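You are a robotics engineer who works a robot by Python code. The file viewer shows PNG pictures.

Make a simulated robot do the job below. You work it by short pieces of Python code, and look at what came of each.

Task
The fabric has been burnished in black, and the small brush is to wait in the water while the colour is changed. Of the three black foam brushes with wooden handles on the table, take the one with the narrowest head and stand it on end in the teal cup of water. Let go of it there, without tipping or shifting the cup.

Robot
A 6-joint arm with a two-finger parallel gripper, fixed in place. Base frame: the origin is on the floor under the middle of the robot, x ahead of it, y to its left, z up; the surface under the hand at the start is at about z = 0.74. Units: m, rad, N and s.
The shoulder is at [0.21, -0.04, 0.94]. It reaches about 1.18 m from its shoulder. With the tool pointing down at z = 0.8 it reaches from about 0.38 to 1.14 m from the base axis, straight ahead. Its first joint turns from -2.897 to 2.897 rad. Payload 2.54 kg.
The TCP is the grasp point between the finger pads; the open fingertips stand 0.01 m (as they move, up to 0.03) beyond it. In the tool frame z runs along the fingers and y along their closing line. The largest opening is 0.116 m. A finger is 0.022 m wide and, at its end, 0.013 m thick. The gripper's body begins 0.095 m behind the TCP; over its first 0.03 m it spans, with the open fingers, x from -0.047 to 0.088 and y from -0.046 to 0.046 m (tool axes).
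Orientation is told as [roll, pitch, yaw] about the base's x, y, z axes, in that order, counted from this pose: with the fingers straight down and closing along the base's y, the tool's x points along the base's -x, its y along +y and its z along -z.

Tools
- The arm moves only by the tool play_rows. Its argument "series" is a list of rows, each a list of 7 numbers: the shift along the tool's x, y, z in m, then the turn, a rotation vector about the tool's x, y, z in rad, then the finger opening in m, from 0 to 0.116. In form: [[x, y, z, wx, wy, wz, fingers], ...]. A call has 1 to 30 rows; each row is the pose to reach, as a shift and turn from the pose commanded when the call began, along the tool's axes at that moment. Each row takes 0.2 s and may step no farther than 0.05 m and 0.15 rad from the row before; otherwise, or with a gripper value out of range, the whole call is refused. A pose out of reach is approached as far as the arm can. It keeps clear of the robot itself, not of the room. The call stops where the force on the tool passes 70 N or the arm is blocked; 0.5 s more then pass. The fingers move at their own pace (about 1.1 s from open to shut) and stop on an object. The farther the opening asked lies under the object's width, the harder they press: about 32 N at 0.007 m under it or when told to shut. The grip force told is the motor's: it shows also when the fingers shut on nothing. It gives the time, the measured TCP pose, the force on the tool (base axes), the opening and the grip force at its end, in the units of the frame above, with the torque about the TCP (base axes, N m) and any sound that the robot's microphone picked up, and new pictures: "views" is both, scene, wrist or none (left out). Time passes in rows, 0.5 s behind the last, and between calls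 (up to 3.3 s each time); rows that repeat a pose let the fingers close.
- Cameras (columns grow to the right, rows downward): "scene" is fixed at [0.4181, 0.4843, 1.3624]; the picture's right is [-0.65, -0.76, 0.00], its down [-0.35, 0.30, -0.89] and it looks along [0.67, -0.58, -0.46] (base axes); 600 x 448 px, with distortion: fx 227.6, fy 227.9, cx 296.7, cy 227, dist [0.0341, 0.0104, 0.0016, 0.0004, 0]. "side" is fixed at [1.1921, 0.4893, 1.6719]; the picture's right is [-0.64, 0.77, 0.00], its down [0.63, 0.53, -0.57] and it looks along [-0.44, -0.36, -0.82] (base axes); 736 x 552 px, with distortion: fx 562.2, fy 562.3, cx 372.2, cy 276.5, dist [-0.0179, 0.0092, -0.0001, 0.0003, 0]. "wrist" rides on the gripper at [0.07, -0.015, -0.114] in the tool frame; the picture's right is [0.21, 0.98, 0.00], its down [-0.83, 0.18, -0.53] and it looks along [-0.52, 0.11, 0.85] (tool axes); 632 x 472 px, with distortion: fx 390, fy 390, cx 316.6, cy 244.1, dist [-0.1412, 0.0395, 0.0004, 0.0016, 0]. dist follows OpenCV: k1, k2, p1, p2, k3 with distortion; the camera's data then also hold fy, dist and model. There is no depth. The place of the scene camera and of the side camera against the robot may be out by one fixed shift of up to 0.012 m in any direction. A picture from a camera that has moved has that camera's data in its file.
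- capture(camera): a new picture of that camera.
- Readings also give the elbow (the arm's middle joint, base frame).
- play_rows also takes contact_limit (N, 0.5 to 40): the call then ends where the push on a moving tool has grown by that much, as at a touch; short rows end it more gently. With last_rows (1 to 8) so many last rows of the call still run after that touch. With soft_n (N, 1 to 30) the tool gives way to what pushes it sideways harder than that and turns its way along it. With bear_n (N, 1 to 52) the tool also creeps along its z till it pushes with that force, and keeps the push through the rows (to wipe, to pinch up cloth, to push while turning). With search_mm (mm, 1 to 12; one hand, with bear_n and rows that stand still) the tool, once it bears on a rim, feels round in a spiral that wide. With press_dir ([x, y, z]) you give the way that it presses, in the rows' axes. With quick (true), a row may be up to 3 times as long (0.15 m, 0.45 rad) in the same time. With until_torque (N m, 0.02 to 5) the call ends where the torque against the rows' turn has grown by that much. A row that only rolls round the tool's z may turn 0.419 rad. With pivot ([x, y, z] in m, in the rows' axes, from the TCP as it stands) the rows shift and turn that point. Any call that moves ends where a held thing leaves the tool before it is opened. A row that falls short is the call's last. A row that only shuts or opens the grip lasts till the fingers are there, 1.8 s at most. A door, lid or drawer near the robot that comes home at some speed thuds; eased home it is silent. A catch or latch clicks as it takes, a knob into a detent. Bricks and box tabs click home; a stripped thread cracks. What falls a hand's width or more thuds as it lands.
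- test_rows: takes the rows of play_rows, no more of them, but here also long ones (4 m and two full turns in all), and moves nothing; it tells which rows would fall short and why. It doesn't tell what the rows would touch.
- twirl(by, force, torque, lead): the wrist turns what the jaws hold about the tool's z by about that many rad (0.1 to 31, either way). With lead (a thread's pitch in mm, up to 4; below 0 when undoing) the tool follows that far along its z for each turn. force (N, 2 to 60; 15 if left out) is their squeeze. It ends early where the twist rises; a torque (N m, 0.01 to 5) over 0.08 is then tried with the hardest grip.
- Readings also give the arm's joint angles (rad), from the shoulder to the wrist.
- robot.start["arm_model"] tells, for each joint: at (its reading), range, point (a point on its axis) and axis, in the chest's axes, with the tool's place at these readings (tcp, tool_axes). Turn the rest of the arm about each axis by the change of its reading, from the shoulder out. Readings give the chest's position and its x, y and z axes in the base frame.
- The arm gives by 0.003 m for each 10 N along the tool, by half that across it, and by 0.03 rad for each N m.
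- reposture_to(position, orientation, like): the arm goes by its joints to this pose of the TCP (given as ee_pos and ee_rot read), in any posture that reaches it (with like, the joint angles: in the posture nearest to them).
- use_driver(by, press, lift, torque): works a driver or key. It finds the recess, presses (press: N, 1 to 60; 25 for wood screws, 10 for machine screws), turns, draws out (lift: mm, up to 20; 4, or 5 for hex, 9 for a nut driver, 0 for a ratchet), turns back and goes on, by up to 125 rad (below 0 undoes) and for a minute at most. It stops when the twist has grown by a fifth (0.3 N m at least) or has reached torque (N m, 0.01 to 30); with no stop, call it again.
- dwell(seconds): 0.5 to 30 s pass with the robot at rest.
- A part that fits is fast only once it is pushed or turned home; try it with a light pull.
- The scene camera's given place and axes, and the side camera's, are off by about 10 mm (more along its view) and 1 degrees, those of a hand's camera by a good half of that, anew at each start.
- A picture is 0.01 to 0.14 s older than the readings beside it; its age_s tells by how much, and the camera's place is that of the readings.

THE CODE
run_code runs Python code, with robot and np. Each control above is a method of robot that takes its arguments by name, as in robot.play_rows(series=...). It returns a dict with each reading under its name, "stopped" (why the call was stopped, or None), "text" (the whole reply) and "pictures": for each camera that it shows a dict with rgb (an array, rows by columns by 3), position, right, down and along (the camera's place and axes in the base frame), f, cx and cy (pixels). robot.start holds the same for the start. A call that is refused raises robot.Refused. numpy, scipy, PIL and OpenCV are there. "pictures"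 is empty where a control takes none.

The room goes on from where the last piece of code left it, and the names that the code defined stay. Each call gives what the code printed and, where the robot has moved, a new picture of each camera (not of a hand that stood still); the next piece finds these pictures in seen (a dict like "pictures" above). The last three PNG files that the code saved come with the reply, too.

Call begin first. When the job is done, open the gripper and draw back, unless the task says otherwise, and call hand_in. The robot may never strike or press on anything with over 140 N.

Request:
begin()

```text
The code runs in /workdir/runs/start0.
time: 0.0
ee_pos: [0.4762, 0.2928, 1.1792]
ee_rot: [0.002, 0.001, 0.0]
ft_force: [-0.7, 0.5, -1.0]
wrist_torque: [0.04, 0.03, 0.0]
opening: 0.1162
gripper_force: 0.1
joint angles: [-0.895, -0.148, 0.0, 1.457, 0.0, 1.571, 0.895]
elbow: [0.168, -0.0903, 1.3805]
chest position: [0.2113, 0.0001, 0.9387]
chest axes: [[1.0, -0.0004, -0.0006], [0.0004, 1.0, -0.0003], [0.0006, 0.0003, 1.0]]
at 0 s; pictures: scene, wrist, side
```

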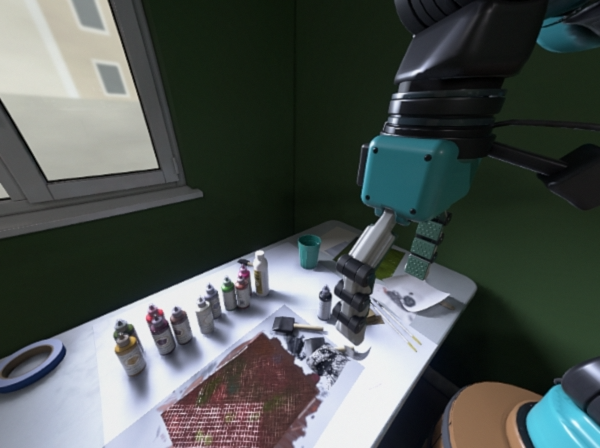

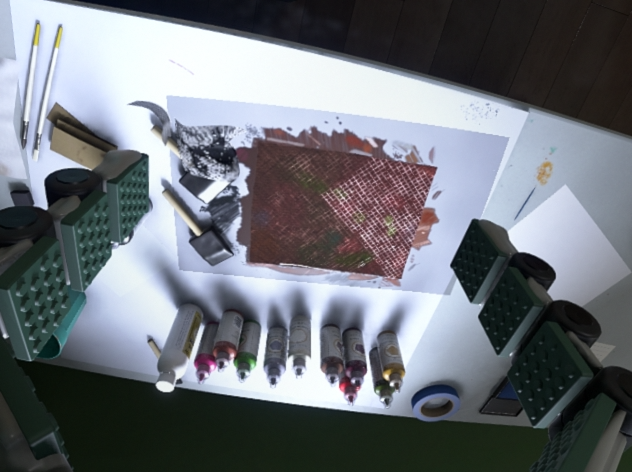

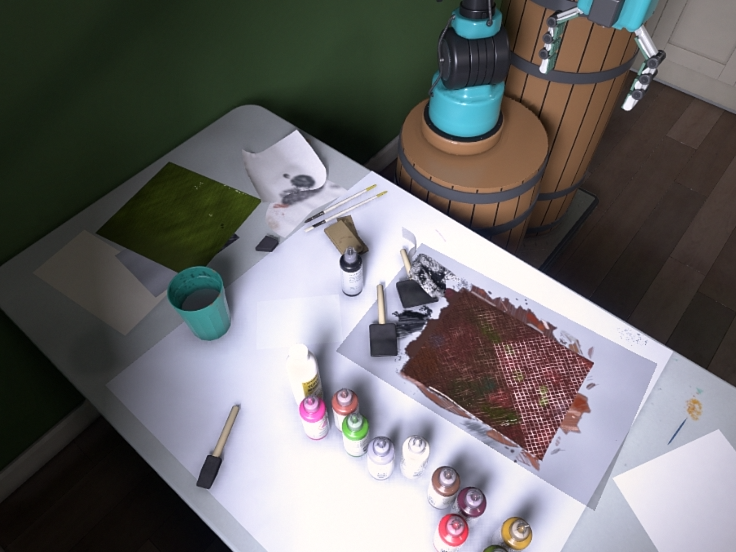

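```python
import numpy as np, cv2
from PIL import Image
s=robot.start
print({k:v for k,v in s.items() if k not in('pictures','text')})
for k,p in s['pictures'].items():
    print(k,{a:b for a,b in p.items() if a!='rgb'})
def save(img,name,box=None,sc=3):
    im=Image.fromarray(np.asarray(img))
    if box: im=im.crop(box)
    im=im.resize((int(im.width*sc),int(im.height*sc)),Image.BICUBIC)
    im.save(name)
save(s['pictures']['side']['rgb'],'a.png',(140,220,460,520),3.5)
save(s['pictures']['scene']['rgb'],'b.png',(180,200,440,400),4)
save(s['pictures']['wrist']['rgb'],'c.png',(0,80,320,420),3)
```

```text
{'stopped': None, 'time': 0.0, 'ee_pos': [0.4762, 0.2928, 1.1792], 'ee_rot': [0.002, 0.001, 0.0], 'ft_force': [-0.7, 0.5, -1.0], 'wrist_torque': [0.04, 0.03, 0.0], 'opening': 0.1162, 'gripper_force': 0.1, 'joint angles': [-0.895, -0.148, 0.0, 1.457, 0.0, 1.571, 0.895], 'elbow': [0.168, -0.0903, 1.3805], 'chest position': [0.2113, 0.0001, 0.9387], 'chest axes': [[1.0, -0.0004, -0.0006], [0.0004, 1.0, -0.0003], [0.0006, 0.0003, 1.0]], 'arm_model': {'at': [-0.89466, -0.14835, 0.0, 1.45735, 0.00035, 1.57062, 0.89466], 'range': [[-2.86234, 2.86234], [-0.90757, 1.46608], [0.0, 0.0], [0.48869, 2.9147], [-2.86234, 2.86234], [-2.00713, 2.00713], [-3.00197, 3.00197]], 'point': [[-0.0004, -0.0403, -0.1592], [-0.0005, -0.0403, 0.0008], [-0.013, -0.0558, 0.1329], [-0.042, -0.0918, 0.4411], [0.2035, 0.2141, 0.486], [0.2661, 0.2921, 0.486], [0.2661, 0.2922, 0.421]], 'axis': [[0.0006, 0.0003, -1.0], [0.0, 0.0, 0.0], [0.0, 0.0, 0.0], [0.0, 0.0, 0.0], [0.6258, 0.78, 0.0006], [-0.78, 0.6258, 0.0], [0.0005, 0.0006, -1.0]], 'slides': [False, False, False, False, False, False, False], 'tcp': [0.2662, 0.2923, 0.241], 'tool_axes': [[-1.0, 0.0001, -0.0005], [0.0001, 1.0, 0.0006], [0.0005, 0.0006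, -1.0]]}}
scene {'position': array([0.4181, 0.4843, 1.3624]), 'right': array([-0.6549, -0.7557,  0.    ]), 'down': array([-0.3513,  0.3044, -0.8854]), 'along': array([ 0.6691, -0.5798, -0.4649]), 'f': 227.6, 'cx': 296.7, 'cy': 227.0, 'fy': 227.9, 'dist': array([0.0341, 0.0104, 0.0016, 0.0004, 0.    ]), 'model': 'radial', 'age_s': 0.033}
wrist {'position': array([0.4077, 0.2793, 1.2933]), 'right': array([-0.2145,  0.9767,  0.0011]), 'down': array([0.8269, 0.1811, 0.5325]), 'along': array([ 0.5198,  0.1152, -0.8464]), 'f': 390.0, 'cx': 316.6, 'cy': 244.1, 'fy': 390.0, 'dist': array([-0.1412,  0.0395,  0.0004,  0.0016,  0.    ]), 'model': 'radial', 'age_s': 0.053}
side {'position': array([1.1921, 0.4893, 1.6719]), 'right': array([-0.6405,  0.768 ,  0.    ]), 'down': array([ 0.6311,  0.5263, -0.5699]), 'along': array([-0.4376, -0.365 , -0.8217]), 'f': 562.2, 'cx': 372.2, 'cy': 276.5, 'fy': 562.3, 'dist': array([-0.0179,  0.0092, -0.0001,  0.0003,  0.    ]), 'model': 'radial', 'age_s': 0.052}
at 0 s; pictures: a.png, b.png, c.png
```

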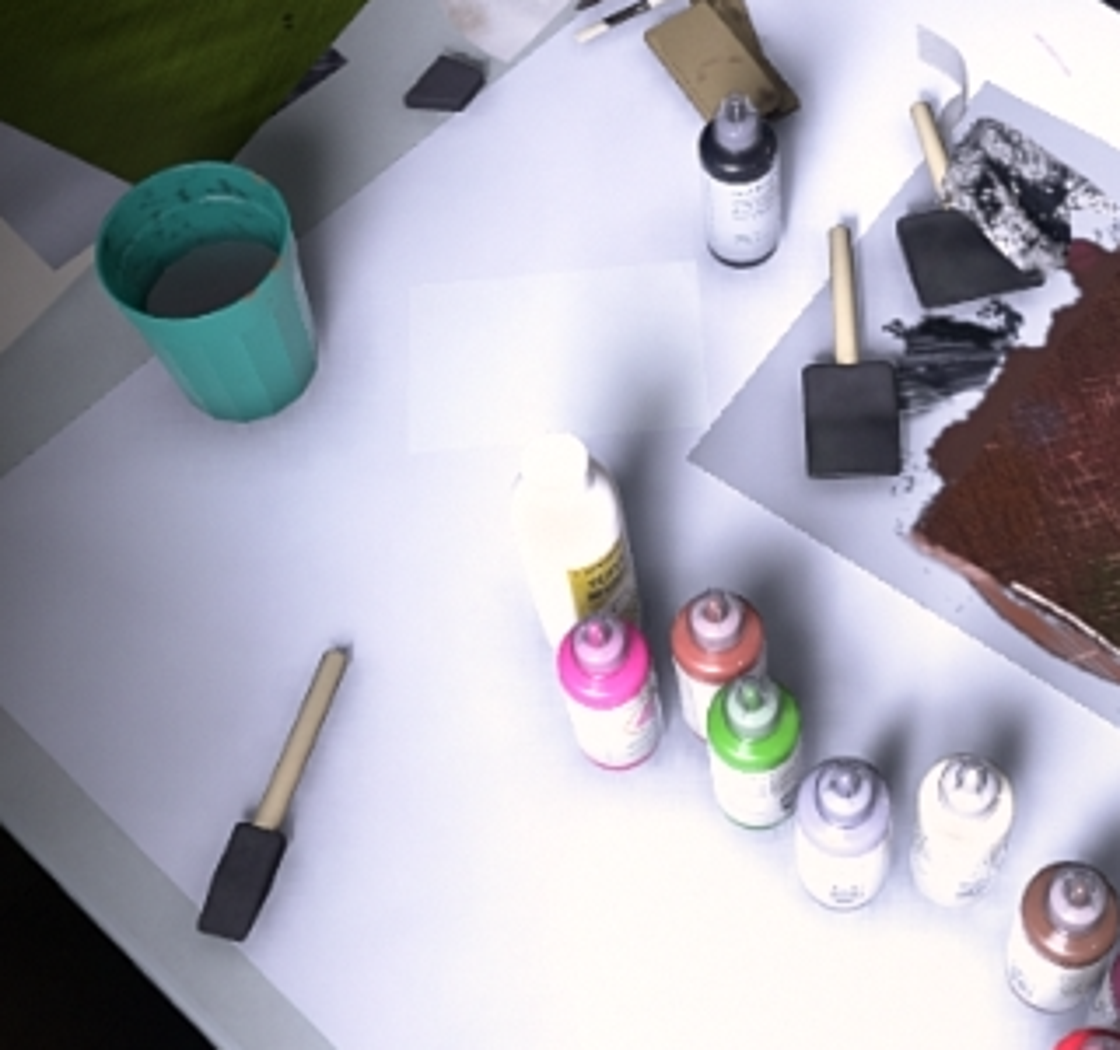

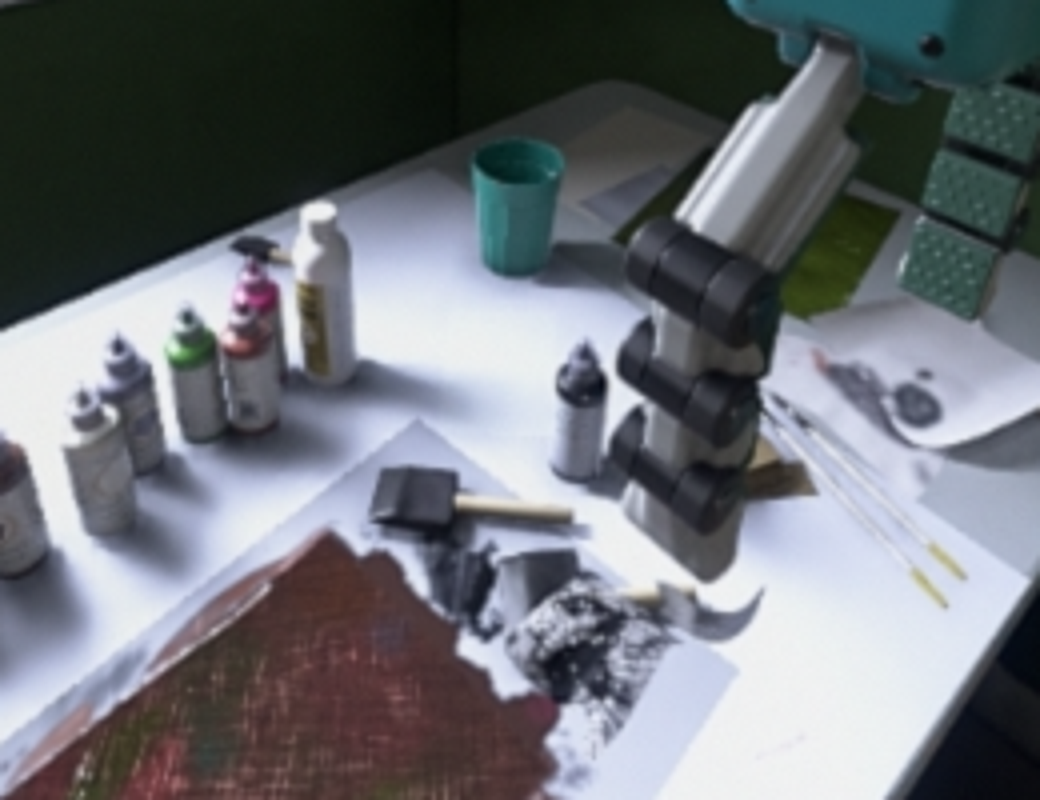

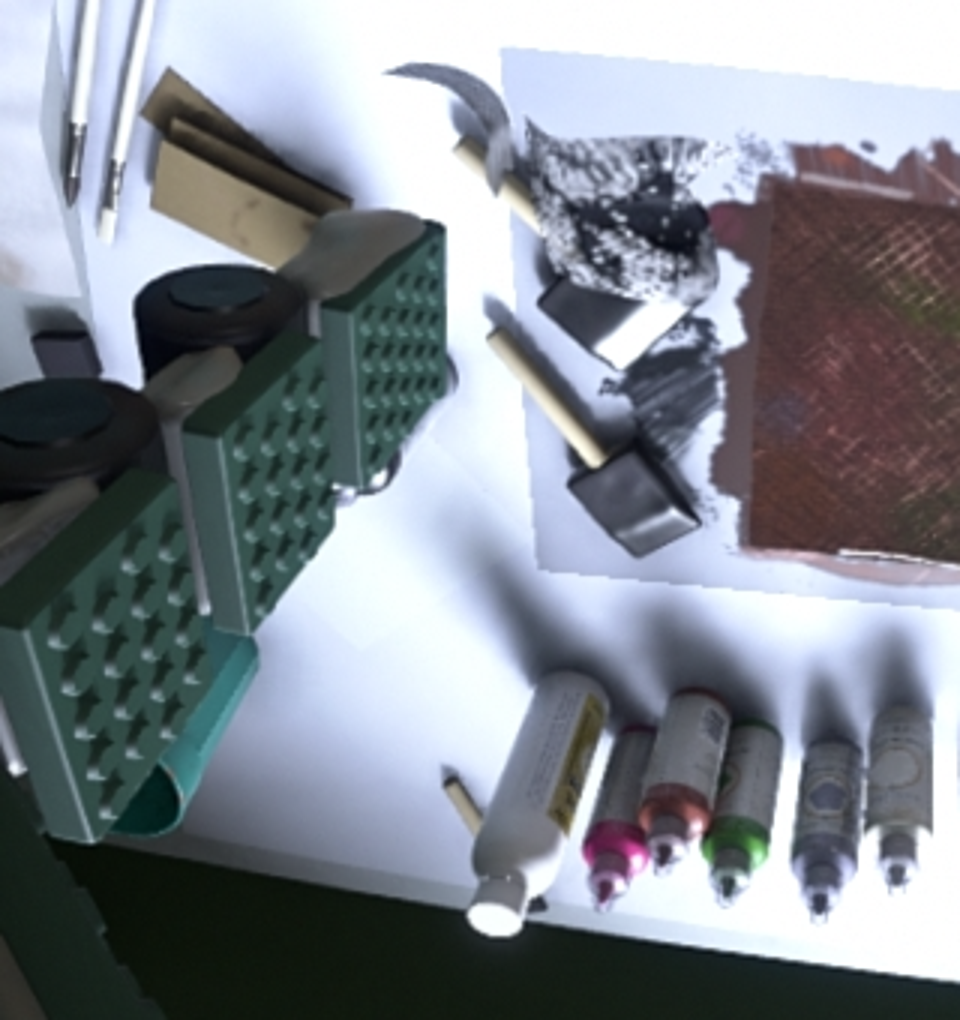

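```python
from scipy.spatial.transform import Rotation as Rot
def Kof(p): return np.array([[p['f'],0,p['cx']],[0,p.get('fy',p['f']),p['cy']],[0,0,1.]])
def Rc(p): return np.stack([p['right'],p['down'],p['along']],1)
def ray(p,u,v):
    xy=cv2.undistortPointsIter(np.array([[[u,v]]],float),Kof(p),np.array(p['dist'],float),None,None,(cv2.TERM_CRITERIA_COUNT,50,0))[0,0]
    d=Rc(p)@np.array([xy[0],xy[1],1.]); return np.array(p['position']),d/np.linalg.norm(d)
def onz(p,u,v,z):
    o,d=ray(p,u,v); return o+d*(z-o[2])/d[2]
def proj(p,X):
    X=np.atleast_2d(X).astype(float); c=(X-p['position'])@Rc(p)
    return cv2.projectPoints(c,np.zeros(3),np.zeros(3),Kof(p),np.array(p['dist'],float))[0][:,0]
def tri(*obs):
    A=np.zeros((3,3));b=np.zeros(3);rs=[]
    for p,u,v in obs:
        o,d=ray(p,u,v);M=np.eye(3)-np.outer(d,d);A+=M;b+=M@o;rs.append((o,M))
    X=np.linalg.solve(A,b);return X,[round(float(np.linalg.norm(M@(X-o))),4) for o,M in rs]
np.set_printoptions(precision=4,suppress=True)
P0=s['pictures'];sd=P0['side'];sn=P0['scene'];wr=P0['wrist']
def a(u,v): return (sd,140+u/3.5-.36,220+v/3.5-.36)
def b(u,v): return (sn,180+u/4-.37,200+v/4-.37)
def c(u,v): return (wr,u/3-.33,80+v/3-.33)
print('handle end',tri(a(337,652),c(450,783)), onz(*a(337,652),.746))
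print('neck',onz(*a(265,825),.75),'tip',onz(*a(222,935),.745))
print('head', tri(a(243,880),b(255,245)))
print('cup rim ctr',tri(a(193,241),b(518,161)))
print('white bottle',tri(a(553,460),b(318,209),c(495,917)))
print('pink',tri(a(597,630),b(254,262),c(605,905)))
print('mid brush end',tri(a(840,230),b(571,516),c(494,337)))
print('paper corner',tri(a(690,459),b(419,419),c(537,569)))
print('black bottle',tri(a(737,102),b(586,343)))
for uv in [(97,250),(290,235),(200,161),(185,322)]: print(onz(*a(*uv),.85))
```

```text
handle end (array([1.058 , 0.0658, 0.7348]), [0.0005, 0.0005]) [1.0596 0.0714 0.746 ]
neck [1.1398 0.1108 0.75  ] tip [1.1857 0.1318 0.745 ]
head (array([1.1644, 0.1367, 0.7849]), [0.0005, 0.0005])
cup rim ctr (array([ 0.9836, -0.0721,  0.8877]), [0.0003, 0.0003])
white bottle (array([0.9692, 0.1568, 0.9203]), [0.0022, 0.0194, 0.0185])
pink (array([1.0014, 0.2067, 0.8741]), [0.002, 0.0168, 0.016])
mid brush end (array([0.7127, 0.1066, 0.755 ]), [0.0019, 0.0171, 0.0159])
paper corner (array([0.8695, 0.1315, 0.7443]), [0.0029, 0.0188, 0.0179])
black bottle (array([0.7558, 0.0753, 0.8913]), [0.0001, 0.0001])
[ 1.0081 -0.1315  0.85  ]
[ 0.94  -0.064  0.85 ]
[ 0.9391 -0.1345  0.85  ]
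[ 1.0072 -0.0648  0.85  ]
at 0 s; pictures: none, as the robot has not moved
```

```python
R0=np.diag([-1.,1,-1])
last=dict(s)
def Rof(rpy): return Rot.from_euler('xyz',rpy).as_matrix()@R0
def rpyof(R): return Rot.from_matrix(R@R0.T).as_euler('xyz')
def cur(): return np.array(last['ee_pos']),Rof(last['ee_rot'])
grip=0.116
def rows_to(p1,R1,g=None,step=0.03,rstep=0.1,p0=None,Rs=None,smooth=True):
    if p0 is None: p0,Rs=cur()
    g=grip if g is None else g
    d=Rs.T@(np.array(p1)-p0); w=Rot.from_matrix(Rs.T@R1).as_rotvec()
    n=int(max(1,np.ceil(np.linalg.norm(d)/step),np.ceil(np.linalg.norm(w)/rstep)))
    return [list(d*t)+list(w*t)+[g] for t in np.arange(1,n+1)/n]
def show(r):
    print({k:r.get(k) for k in ['stopped','time','ee_pos','ee_rot','ft_force','wrist_torque','opening','gripper_force','joint angles','elbow']})
    ex=[l for l in r['text'].split('\n') if not any(l.startswith(k) for k in ['time','ee_','ft_force','wrist_torque','opening','gripper_force','joint','elbow','chest'])]
    if ex: print(ex)
def move(p1,R1=None,g=None,step=0.03,rstep=0.1,views='none',**kw):
    global last,grip
    if R1 is None: R1=cur()[1]
    if g is not None: grip=g
    rows=rows_to(p1,R1,grip,step,rstep)
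    assert len(rows)<=30,len(rows)
    r=robot.play_rows(series=[[float(x) for x in q] for q in rows],**({'views':views} if views!='none' else {}),**kw)
    last=r; show(r); return r
def test(p1,R1,step=0.04,rstep=0.14):
    rows=rows_to(p1,R1,grip,step,rstep)
    if len(rows)>30: rows=[rows[int(i)] for i in np.linspace(0,len(rows)-1,30)]
    r=robot.test_rows(series=[[float(x) for x in q] for q in rows]); print(r['text'])
def cap(n):
    r=robot.capture(camera=n); return r['pictures'][n]
test([0.85,0.08,1.10],Rof([0,0,0]))
move([0.85,0.08,1.10],Rof([0,0,0]))
W1=cap('wrist'); print({k:v for k,v in W1.items() if k!='rgb'})
save(W1['rgb'],'a.png',None,2)
```

```text
every row is in reach
{'stopped': None, 'time': 4.1, 'ee_pos': [0.8496, 0.0798, 1.1015], 'ee_rot': [0.002, 0.003, 0.0], 'ft_force': [-0.6, 0.0, -0.3], 'wrist_torque': [0.0, -0.01, 0.02], 'opening': 0.1162, 'gripper_force': 0.0, 'joint angles': [-0.185, 0.36, 0.0, 1.593, 0.0, 1.571, 0.185], 'elbow': [0.3661, -0.0142, 1.3582]}
{'position': array([0.7827, 0.0657, 1.2155]), 'right': array([-0.2152,  0.9766, -0.    ]), 'down': array([0.8271, 0.1822, 0.5317]), 'along': array([ 0.5193,  0.1145, -0.8469]), 'f': 390.0, 'cx': 316.6, 'cy': 244.1, 'fy': 390.0, 'dist': array([-0.1412,  0.0395,  0.0004,  0.0016,  0.    ]), 'model': 'radial', 'age_s': 0.051}
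at 4 s; pictures: scene, wrist, side, a.png
```

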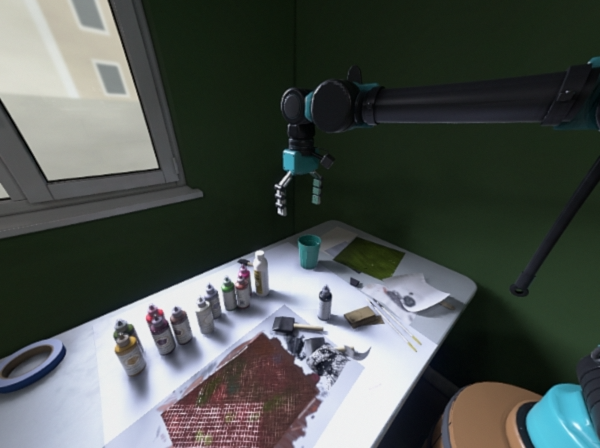

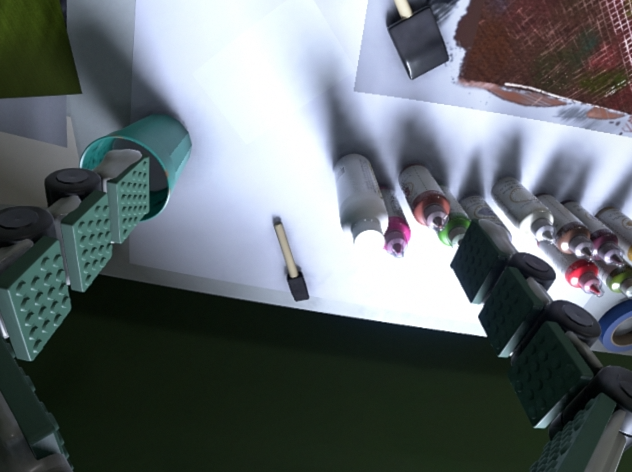

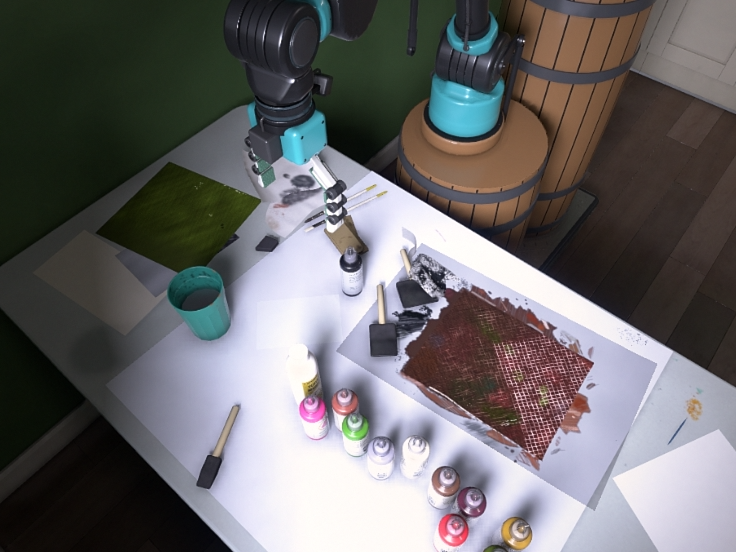

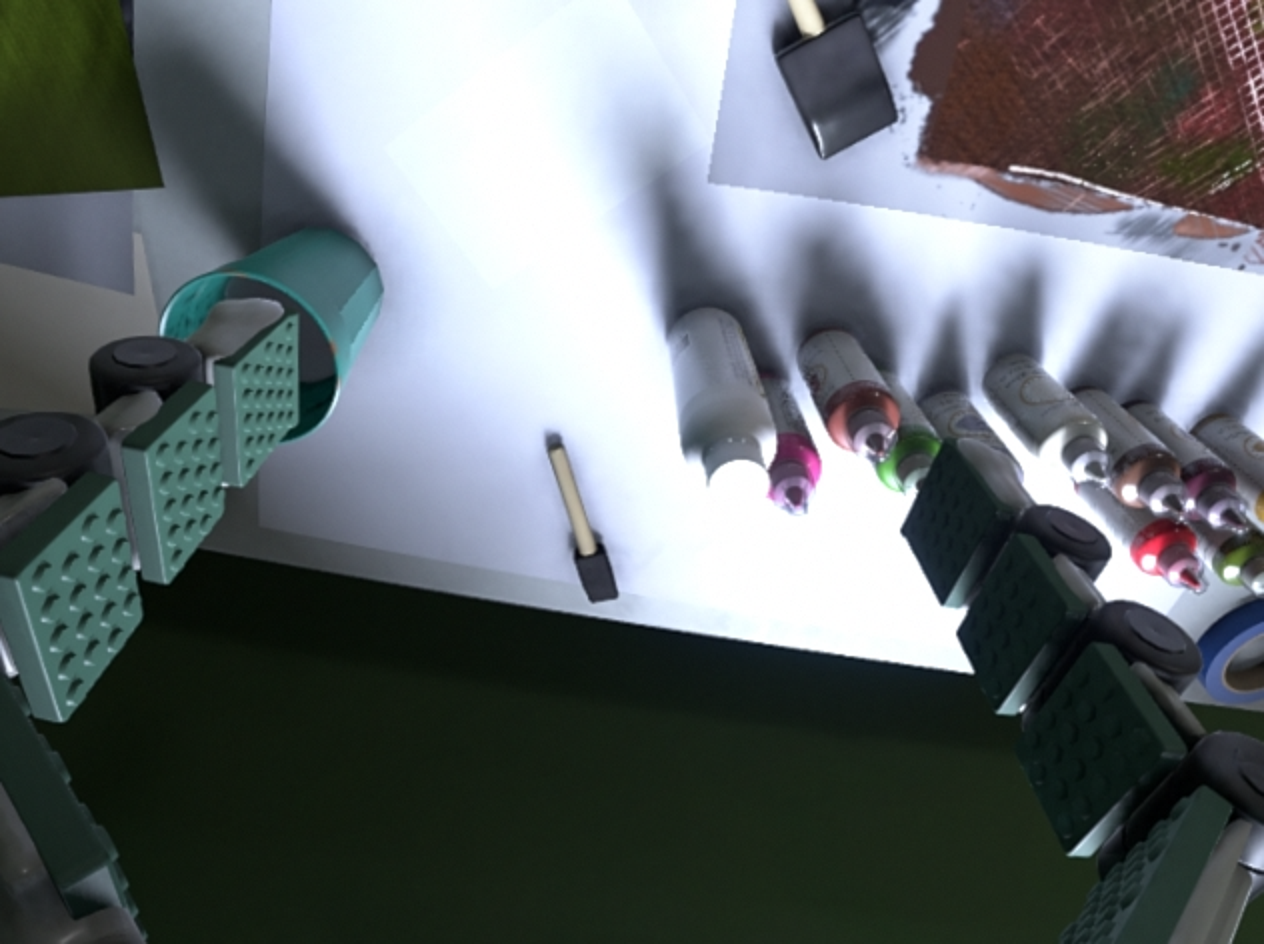

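```python
move([0.86,-0.10,1.05],Rof([0,0,0]))
W2=cap('wrist'); save(W2['rgb'],'a.png',None,2)
move([1.0,0.02,1.03],Rof([0,0,0]))
W3=cap('wrist'); save(W3['rgb'],'b.png',None,2)
```

```text
{'stopped': None, 'time': 6.0, 'ee_pos': [0.8615, -0.1025, 1.0494], 'ee_rot': [0.001, -0.006, -0.001], 'ft_force': [-1.0, -0.5, -0.1], 'wrist_torque': [0.05, 0.02, 0.04], 'opening': 0.1162, 'gripper_force': 0.2, 'joint angles': [0.094, 0.37, 0.0, 1.719, 0.003, 1.566, -0.096], 'elbow': [0.3721, -0.0503, 1.3564]}
{'stopped': None, 'time': 7.8, 'ee_pos': [0.9973, 0.0228, 1.0297], 'ee_rot': [-0.007, 0.007, 0.0], 'ft_force': [-0.1, -0.6, -0.1], 'wrist_torque': [-0.02, -0.02, 0.02], 'opening': 0.1162, 'gripper_force': 0.1, 'joint angles': [-0.082, 0.728, 0.0, 1.559, -0.007, 1.578, 0.082], 'elbow': [0.5054, -0.0187, 1.2727]}
at 8 s; pictures: scene, wrist, side, a.png, b.png
```

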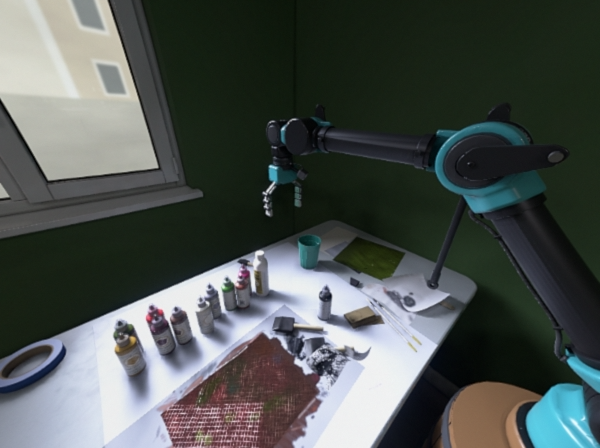

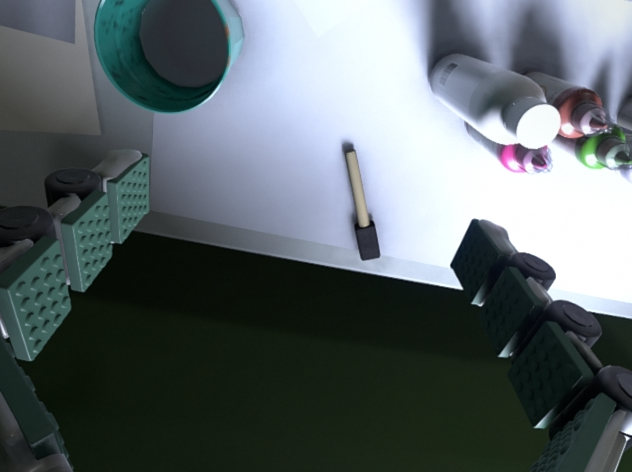

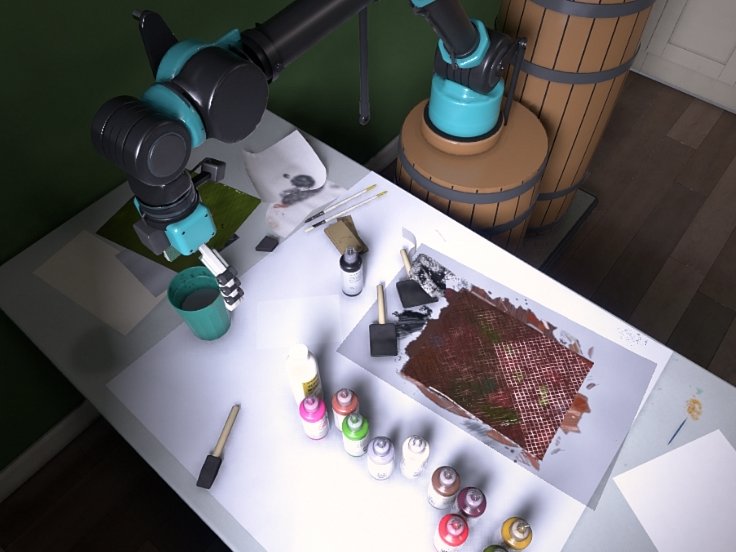

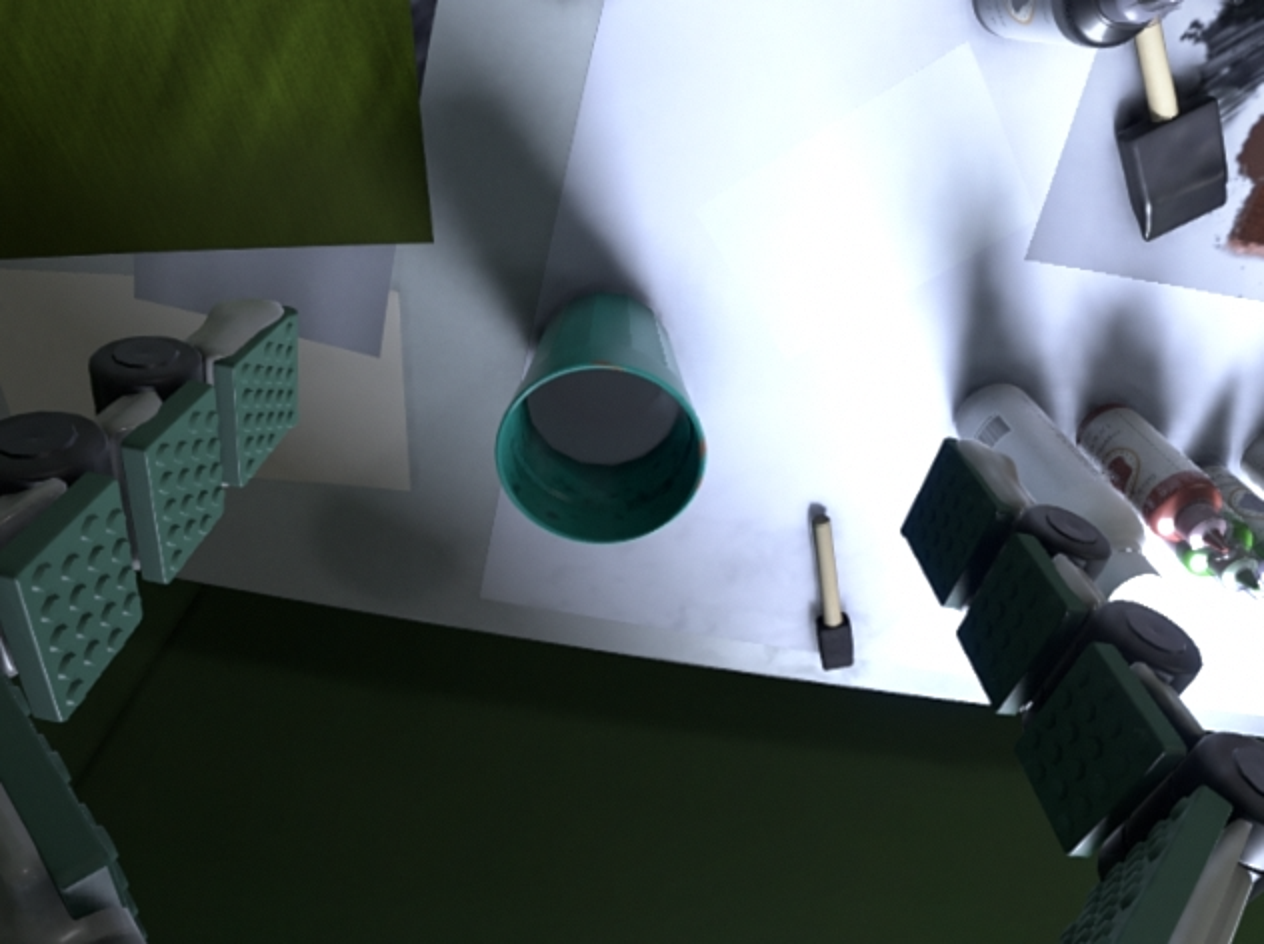

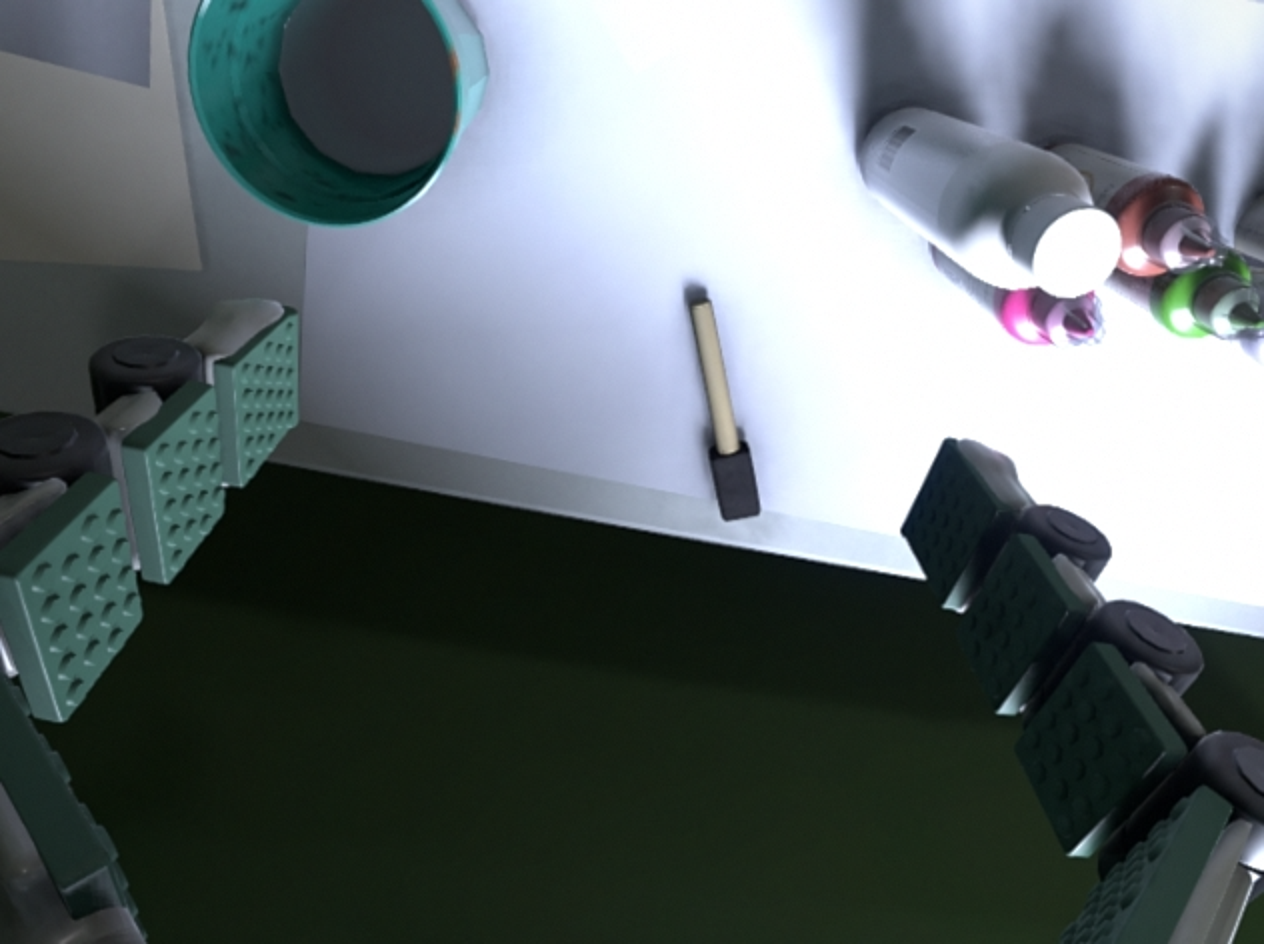

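```python
def h(p,u,v): return (p,u/2-.25,v/2-.25)
print('end',tri(h(W1,556,450),h(W2,822,520),h(W3,702,303)))
print('neck',tri(h(W1,588,551),h(W2,833,623),h(W3,729,451)))
print('tipL',tri(h(W1,591,602),h(W2,824,669),h(W3,724,520)))
print('tipR',tri(h(W1,618,597),h(W2,853,664),h(W3,760,513)))
print('paper corner',tri(h(W1,709,182),h(W2,1026,259)), tri(h(W1,709,182),h(W2,1026,259),c(537,569)))
print('paper corner2',tri(h(W1,259,525),h(W2,481,597)))
print('green corner',tri(h(W1,164,187),h(W2,433,241)))
print('orange',tri(h(W1,331,348),h(W2,703,449),h(W3,453,60)))
print('white cap',tri(h(W1,738,486),h(W3,1076,252)))
from scipy.optimize import least_squares
rim=[(W2,[(497,452),(520,395),(600,363),(680,395),(706,455),(680,512),(605,543),(525,512)]),
     (W3,[(188,70),(205,140),(260,200),(340,226),(410,203),(455,145),(463,90),(440,15),(198,5)]),
     (W1,[(160,325),(185,288),(235,272),(290,288),(333,345),(338,395),(305,435)])]
def res(x):
    out=[]
    for p,pts in rim:
        for u,v in pts:
            X=onz(*h(p,u,v),x[2]); out.append(np.hypot(X[0]-x[0],X[1]-x[1])-x[3])
    return out
f=least_squares(res,[.98,-.09,.86,.045]); print(f.x,np.round(f.fun,4))
for uv in [(560,310),(605,292),(650,308)]: print(onz(*h(W2,*uv),.74))
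for uv in [(320,229),(360,245),(383,285)]: print(onz(*h(W1,*uv),.74))
```

```text
end (array([1.0506, 0.0697, 0.7453]), [0.001, 0.0006, 0.0006])
neck (array([1.1318, 0.1075, 0.7477]), [0.001, 0.0009, 0.0002])
tipL (array([1.1806, 0.1189, 0.7455]), [0.0002, 0.0001, 0.0002])
tipR (array([1.1702, 0.1385, 0.7467]), [0.0001, 0.0002, 0.0002])
paper corner (array([0.8574, 0.1274, 0.7391]), [0.0006, 0.0006]) (array([0.8566, 0.1267, 0.7377]), [0.001, 0.002, 0.0029])
paper corner2 (array([ 1.1671, -0.1437,  0.7419]), [0.0002, 0.0002])
green corner (array([ 0.9215, -0.1984,  0.7423]), [0.0003, 0.0003])
orange (array([ 0.9499, -0.0488,  0.8664]), [0.0004, 0.0004, 0.0002])
white cap (array([0.9562, 0.1526, 0.9129]), [0.0004, 0.0004])
[ 0.9664 -0.0917  0.8645  0.047 ] [-0.0007 -0.0005 -0.0004  0.      0.0001 -0.0009 -0.0008 -0.0013  0.0012
  0.0019  0.0005 -0.0001 -0.0003  0.0006  0.0004 -0.0003  0.0013 -0.0002
 -0.0015 -0.0007  0.0012  0.0001  0.0007 -0.0002]
[ 0.9471 -0.1235  0.74  ]
[ 0.9314 -0.1005  0.74  ]
[ 0.9352 -0.0737  0.74  ]
[ 0.9314 -0.0995  0.74  ]
[ 0.9369 -0.0739  0.74  ]
[ 0.9599 -0.0577  0.74  ]
at 8 s; pictures: none, as the robot has not moved
```

```python
print('rod end',tri((seen['scene'],432,284),(seen['side'],364,119)))
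def setgrip(g,n=1):
    global last,grip
    grip=g
    r=robot.play_rows(series=[[0,0,0,0,0,0,g]]*n); last=r; show(r); return r
setgrip(0.035,2); G35=cap('wrist')
setgrip(0.010,2); G10=cap('wrist'); S10=cap('side'); N10=cap('scene')
save(np.hstack([G35['rgb'],G10['rgb']]),'a.png',None,1.5)
save(S10['rgb'],'b.png',(80,80,320,360),4)
def Rtilt(yaw,t): return Rot.from_euler('z',yaw).as_matrix()@Rot.from_euler('y',-t).as_matrix()@R0
Rg=Rtilt(np.radians(18),np.radians(40)); print(Rg, rpyof(Rg))
test([1.04,0.065,0.77],Rg)
```

```text
rod end (array([ 0.5372, -0.0778,  0.9565]), [0.0008, 0.0008])
{'stopped': None, 'time': 9.5, 'ee_pos': [0.9983, 0.0233, 1.0306], 'ee_rot': [-0.003, 0.0, -0.002], 'ft_force': [-1.0, -0.1, 0.7], 'wrist_torque': [0.03, 0.0, -0.01], 'opening': 0.0356, 'gripper_force': 0.1, 'joint angles': [-0.082, 0.723, 0.0, 1.564, -0.002, 1.571, 0.082], 'elbow': [0.5023, -0.0161, 1.2751]}
['mean force: [-0.1, 0.09, -0.01]']
{'stopped': None, 'time': 10.5, 'ee_pos': [0.9979, 0.0231, 1.0308], 'ee_rot': [-0.003, 0.0, -0.002], 'ft_force': [1.3, -0.3, -0.1], 'wrist_torque': [0.01, -0.02, -0.02], 'opening': 0.0098, 'gripper_force': 0.0, 'joint angles': [-0.082, 0.723, 0.0, 1.562, -0.002, 1.573, 0.082], 'elbow': [0.5049, -0.0184, 1.2764]}
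['mean force: [-0.09, 0.16, -0.12]']
[[-0.7286 -0.309   0.6113]
 [-0.2367  0.9511  0.1986]
 [-0.6428  0.     -0.766 ]] [ 0.     -0.6981  0.3142]
every row is in reach
at 11 s; pictures: scene, wrist, side, a.png, b.png
```

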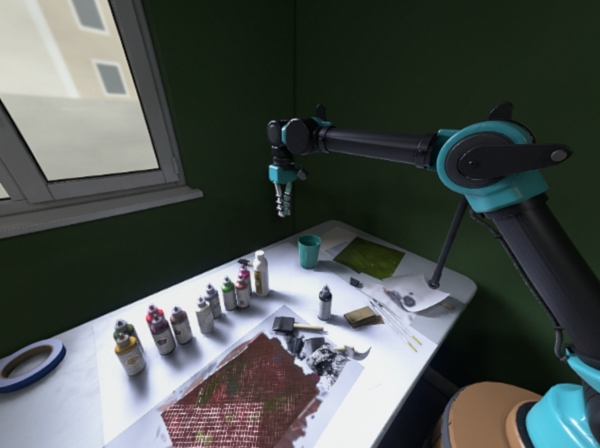

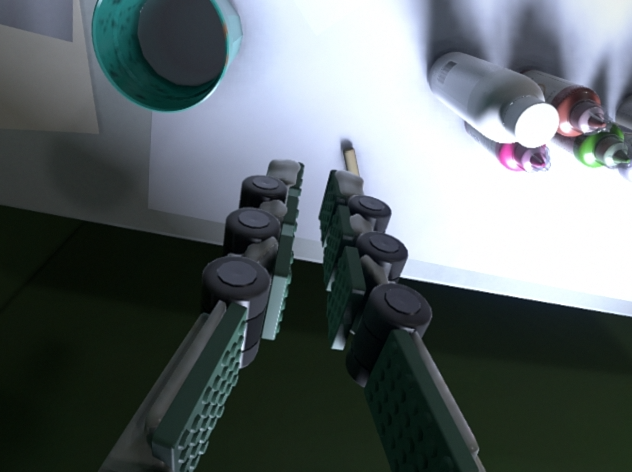

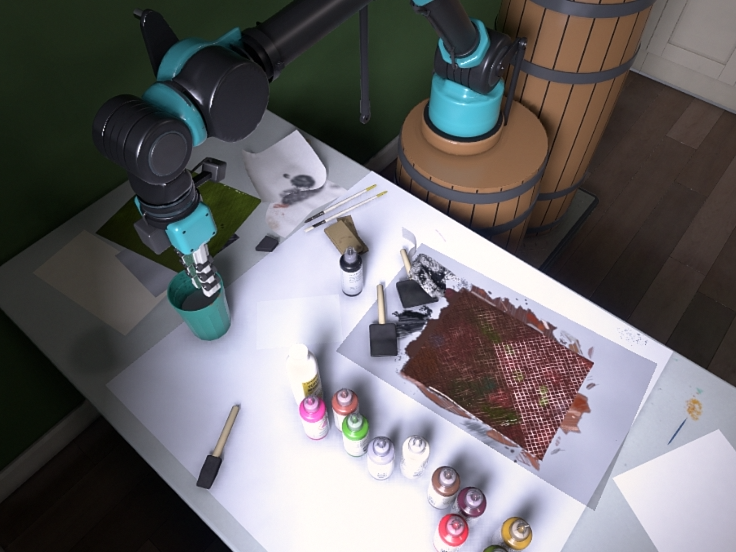

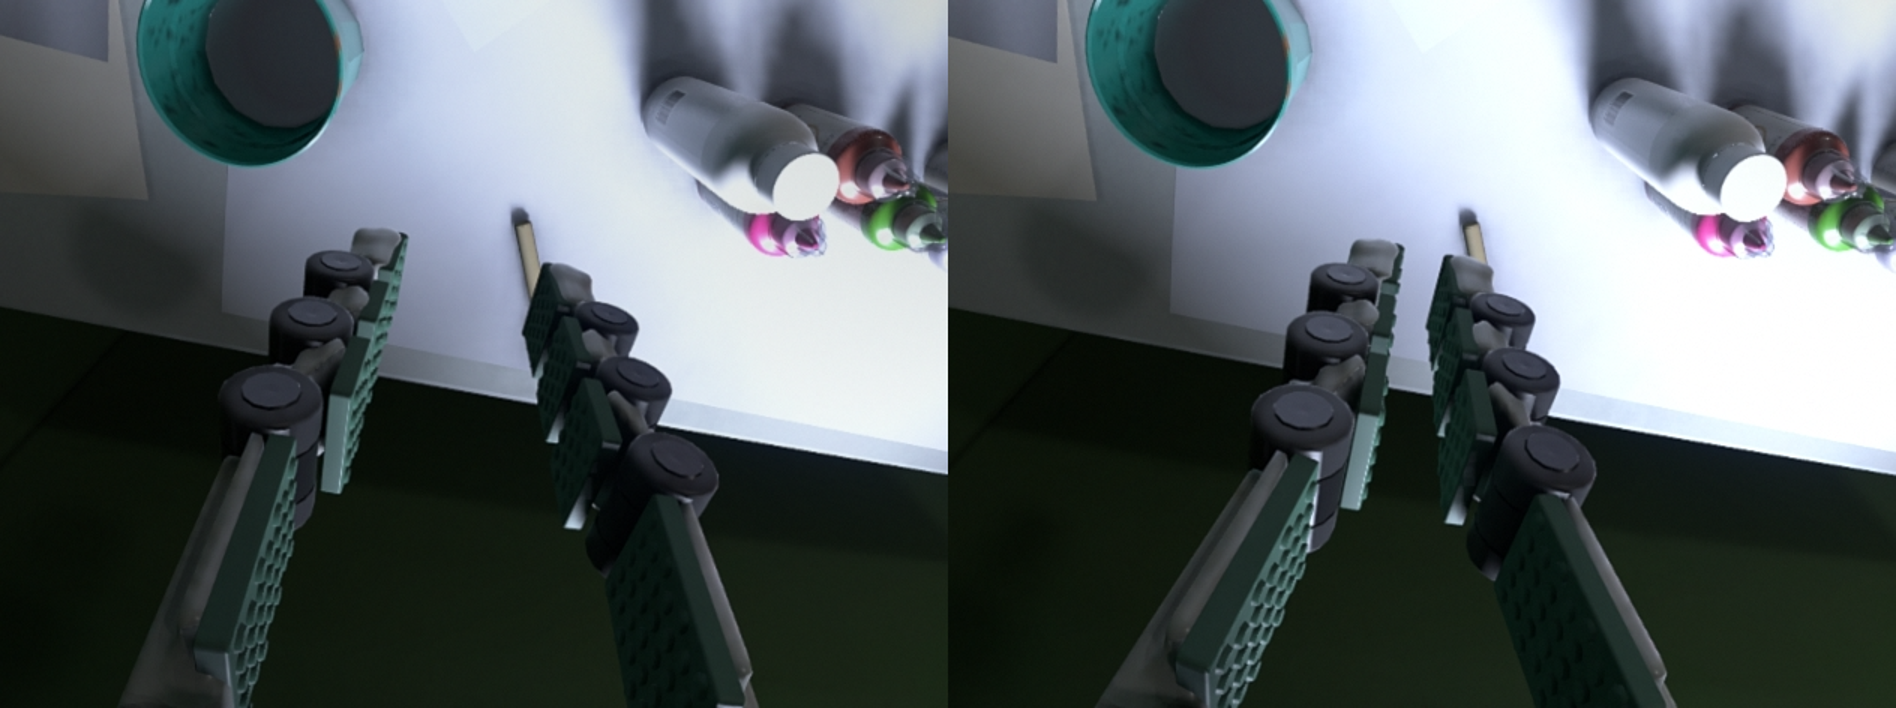

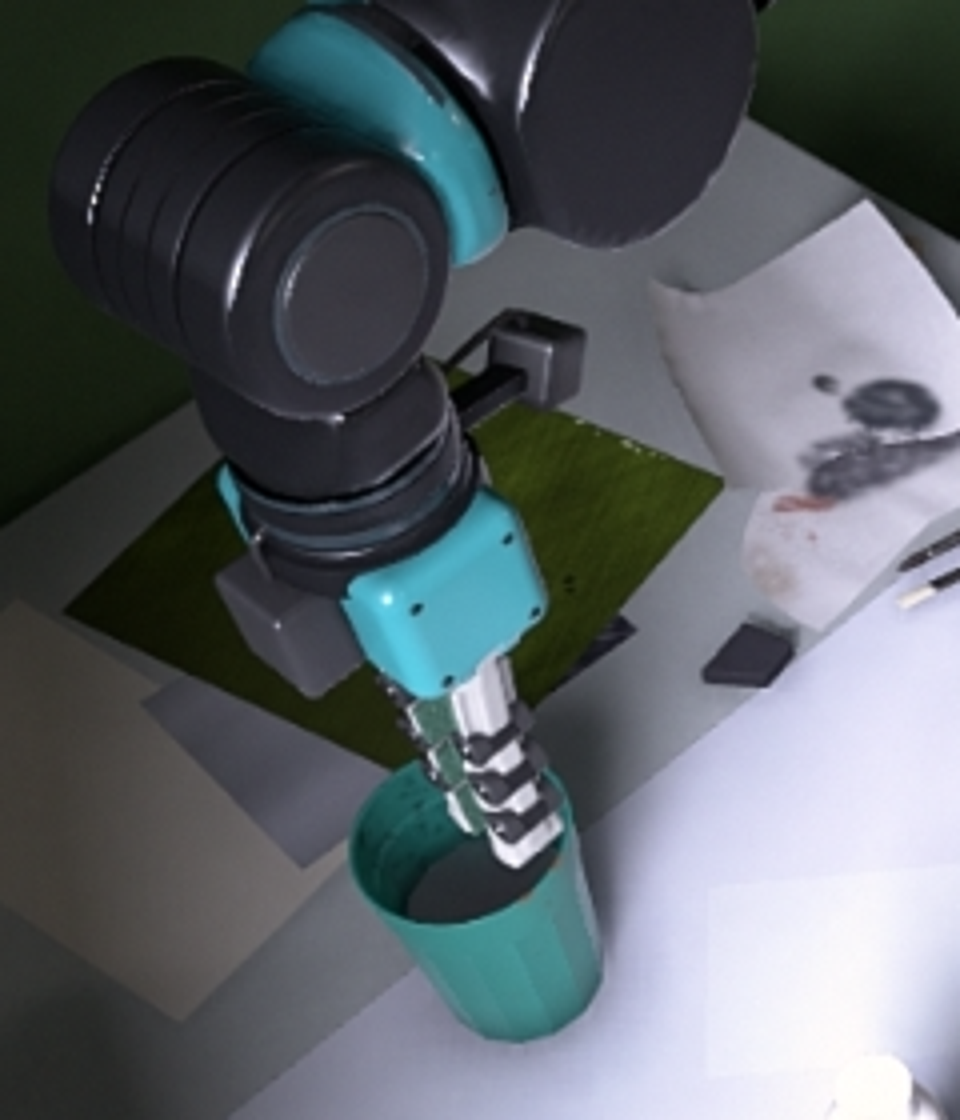

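```python
p,R=cur()
def toolray(P,u,v,p,R):
    o,d=ray(P,u,v); return R.T@(o-p),R.T@d
def onx(P,u,v,x,p,R):
    o,d=toolray(P,u,v,p,R); return o+d*(x-o[0])/d[0]
print(toolray(G10,316,244,p,R))
for n,uv,x in [('L10',(303,164),.011),('R10',(332,171),.011),('R10far',(319,214),-.011),('L35',(272,157),.011),('R35',(362,177),.011),('R35far',(348,222),-.011),('L116',(149,155),.011),('L116far',(149,210),-.011),('R116',(473,219),.011),('R116far',(450,265),-.011)]:
    print(n,onx(G10,*uv,x,p,R))
# placing poses: brush dir in tool frame
t=np.radians(40)
for az in [-180,-150,-120,-90,-60,-30,0,90]:
    Rp=Rot.from_euler('z',np.radians(az+180)).as_matrix()@Rot.from_euler('y',np.pi/2-t).as_matrix()@R0
    print(az,Rp[:,2],Rp@np.array([-np.cos(t),0,np.sin(t)]))
    test([0.966,-0.092,1.03],Rp)
```

```text
(array([ 0.0697, -0.0148, -0.1154]), array([-0.5191,  0.1143,  0.847 ]))
L10 [ 0.011  -0.0076  0.0425]
R10 [0.011  0.0051 0.0413]
R10far [-0.011   0.0044  0.0425]
L35 [ 0.011  -0.0211  0.0433]
R35 [0.011  0.0184 0.0418]
R35far [-0.011   0.0179  0.0403]
L116 [ 0.011  -0.0655  0.0207]
L116far [-0.011  -0.0645  0.0183]
R116 [0.011  0.0639 0.0223]
R116far [-0.011   0.062   0.0196]
-180 [-0.766   0.     -0.6428] [-0.  0. -1.]
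would fall short: row 4, 5, 6, 7 (row 4: joint 5 at its end (1 is at the shoulder); short by 0.007 m and 0.07 rad; no clear posture reaches the last pose from here)
-150 [-0.6634 -0.383  -0.6428] [ 0.  0. -1.]
would fall short: row 5, 6, 7, 8 (row 5: joint 5 at its end (1 is at the shoulder); short by 0.007 m and 0.087 rad; no clear posture reaches the last pose from here; it does with the tool turned by [-0.017, -0.436, 0.279] rad about the base axes)
-120 [-0.383  -0.6634 -0.6428] [ 0. -0. -1.]
would fall short: row 9, 10 (row 9: joint 5 at its end (1 is at the shoulder); short by 0.004 m and 0.087 rad; no clear posture reaches the last pose from here; it does with the tool turned by [-0.087, -0.14, 0.209] rad about the base axes)
-90 [-0.     -0.766  -0.6428] [-0. -0. -1.]
every row is in reach
-60 [ 0.383  -0.6634 -0.6428] [ 0. -0. -1.]
every row is in reach
-30 [ 0.6634 -0.383  -0.6428] [-0.  0. -1.]
every row is in reach
0 [ 0.766  -0.     -0.6428] [ 0.  0. -1.]
every row is in reach
90 [ 0.      0.766  -0.6428] [ 0.  0. -1.]
every row is in reach
at 11 s; pictures: scene, wrist, side
```

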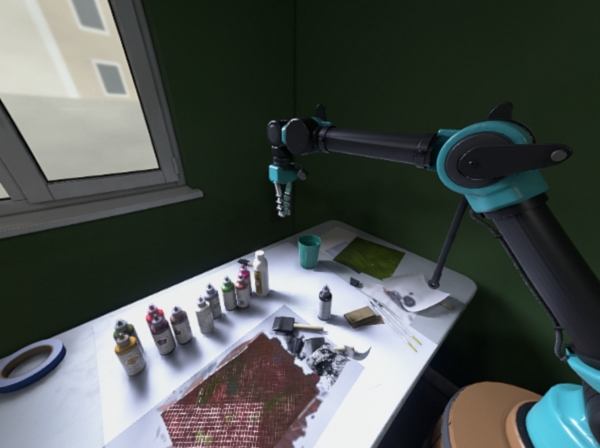

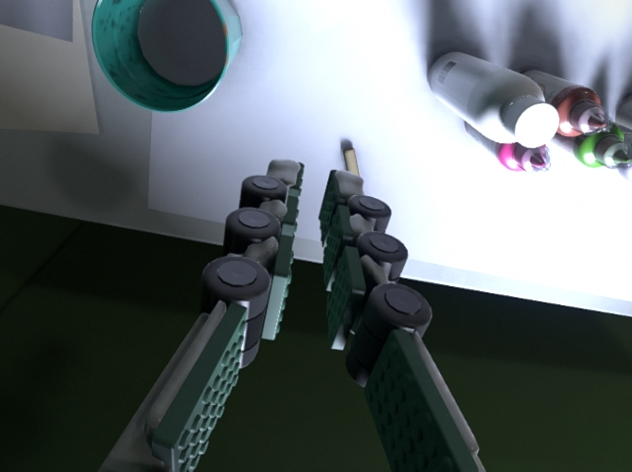

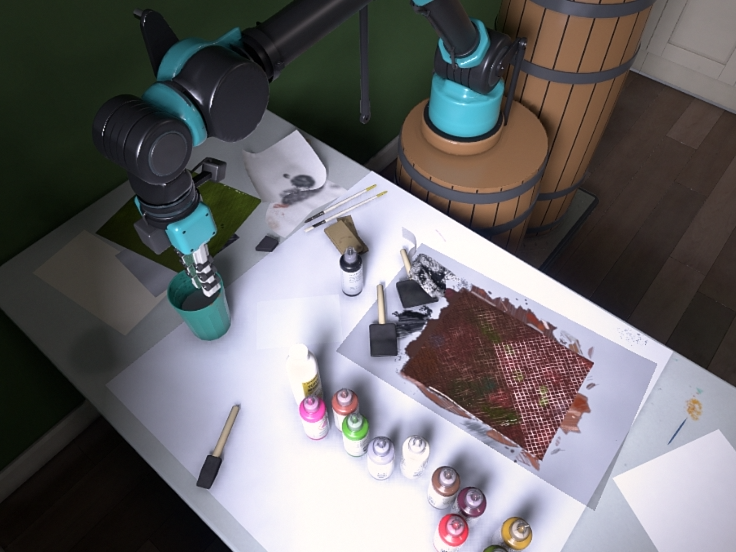

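```python
Rg=Rtilt(np.radians(22),np.radians(40))
move([1.04,0.065,0.97],Rg,g=0.035,rstep=0.07)
p4,R4=cur(); W4=cap('wrist'); save(W4['rgb'],'a.png',None,2)
print(proj(W4,[[1.0506,.0697,.7453],[1.1318,.1075,.7477]])*2)
```

```text
{'stopped': None, 'time': 13.4, 'ee_pos': [1.04, 0.0661, 0.969], 'ee_rot': [0.0, -0.698, 0.391], 'ft_force': [-0.2, -1.0, -0.6], 'wrist_torque': [0.0, 0.02, 0.02], 'opening': 0.035, 'gripper_force': 0.1, 'joint angles': [-0.066, 0.534, 0.0, 2.0, 0.262, 0.915, -0.414], 'elbow': [0.4355, -0.0247, 1.3234]}
[[ 728.6884 -188.2712]
 [ 678.0004   44.8562]]
at 13 s; pictures: scene, wrist, side, a.png
```

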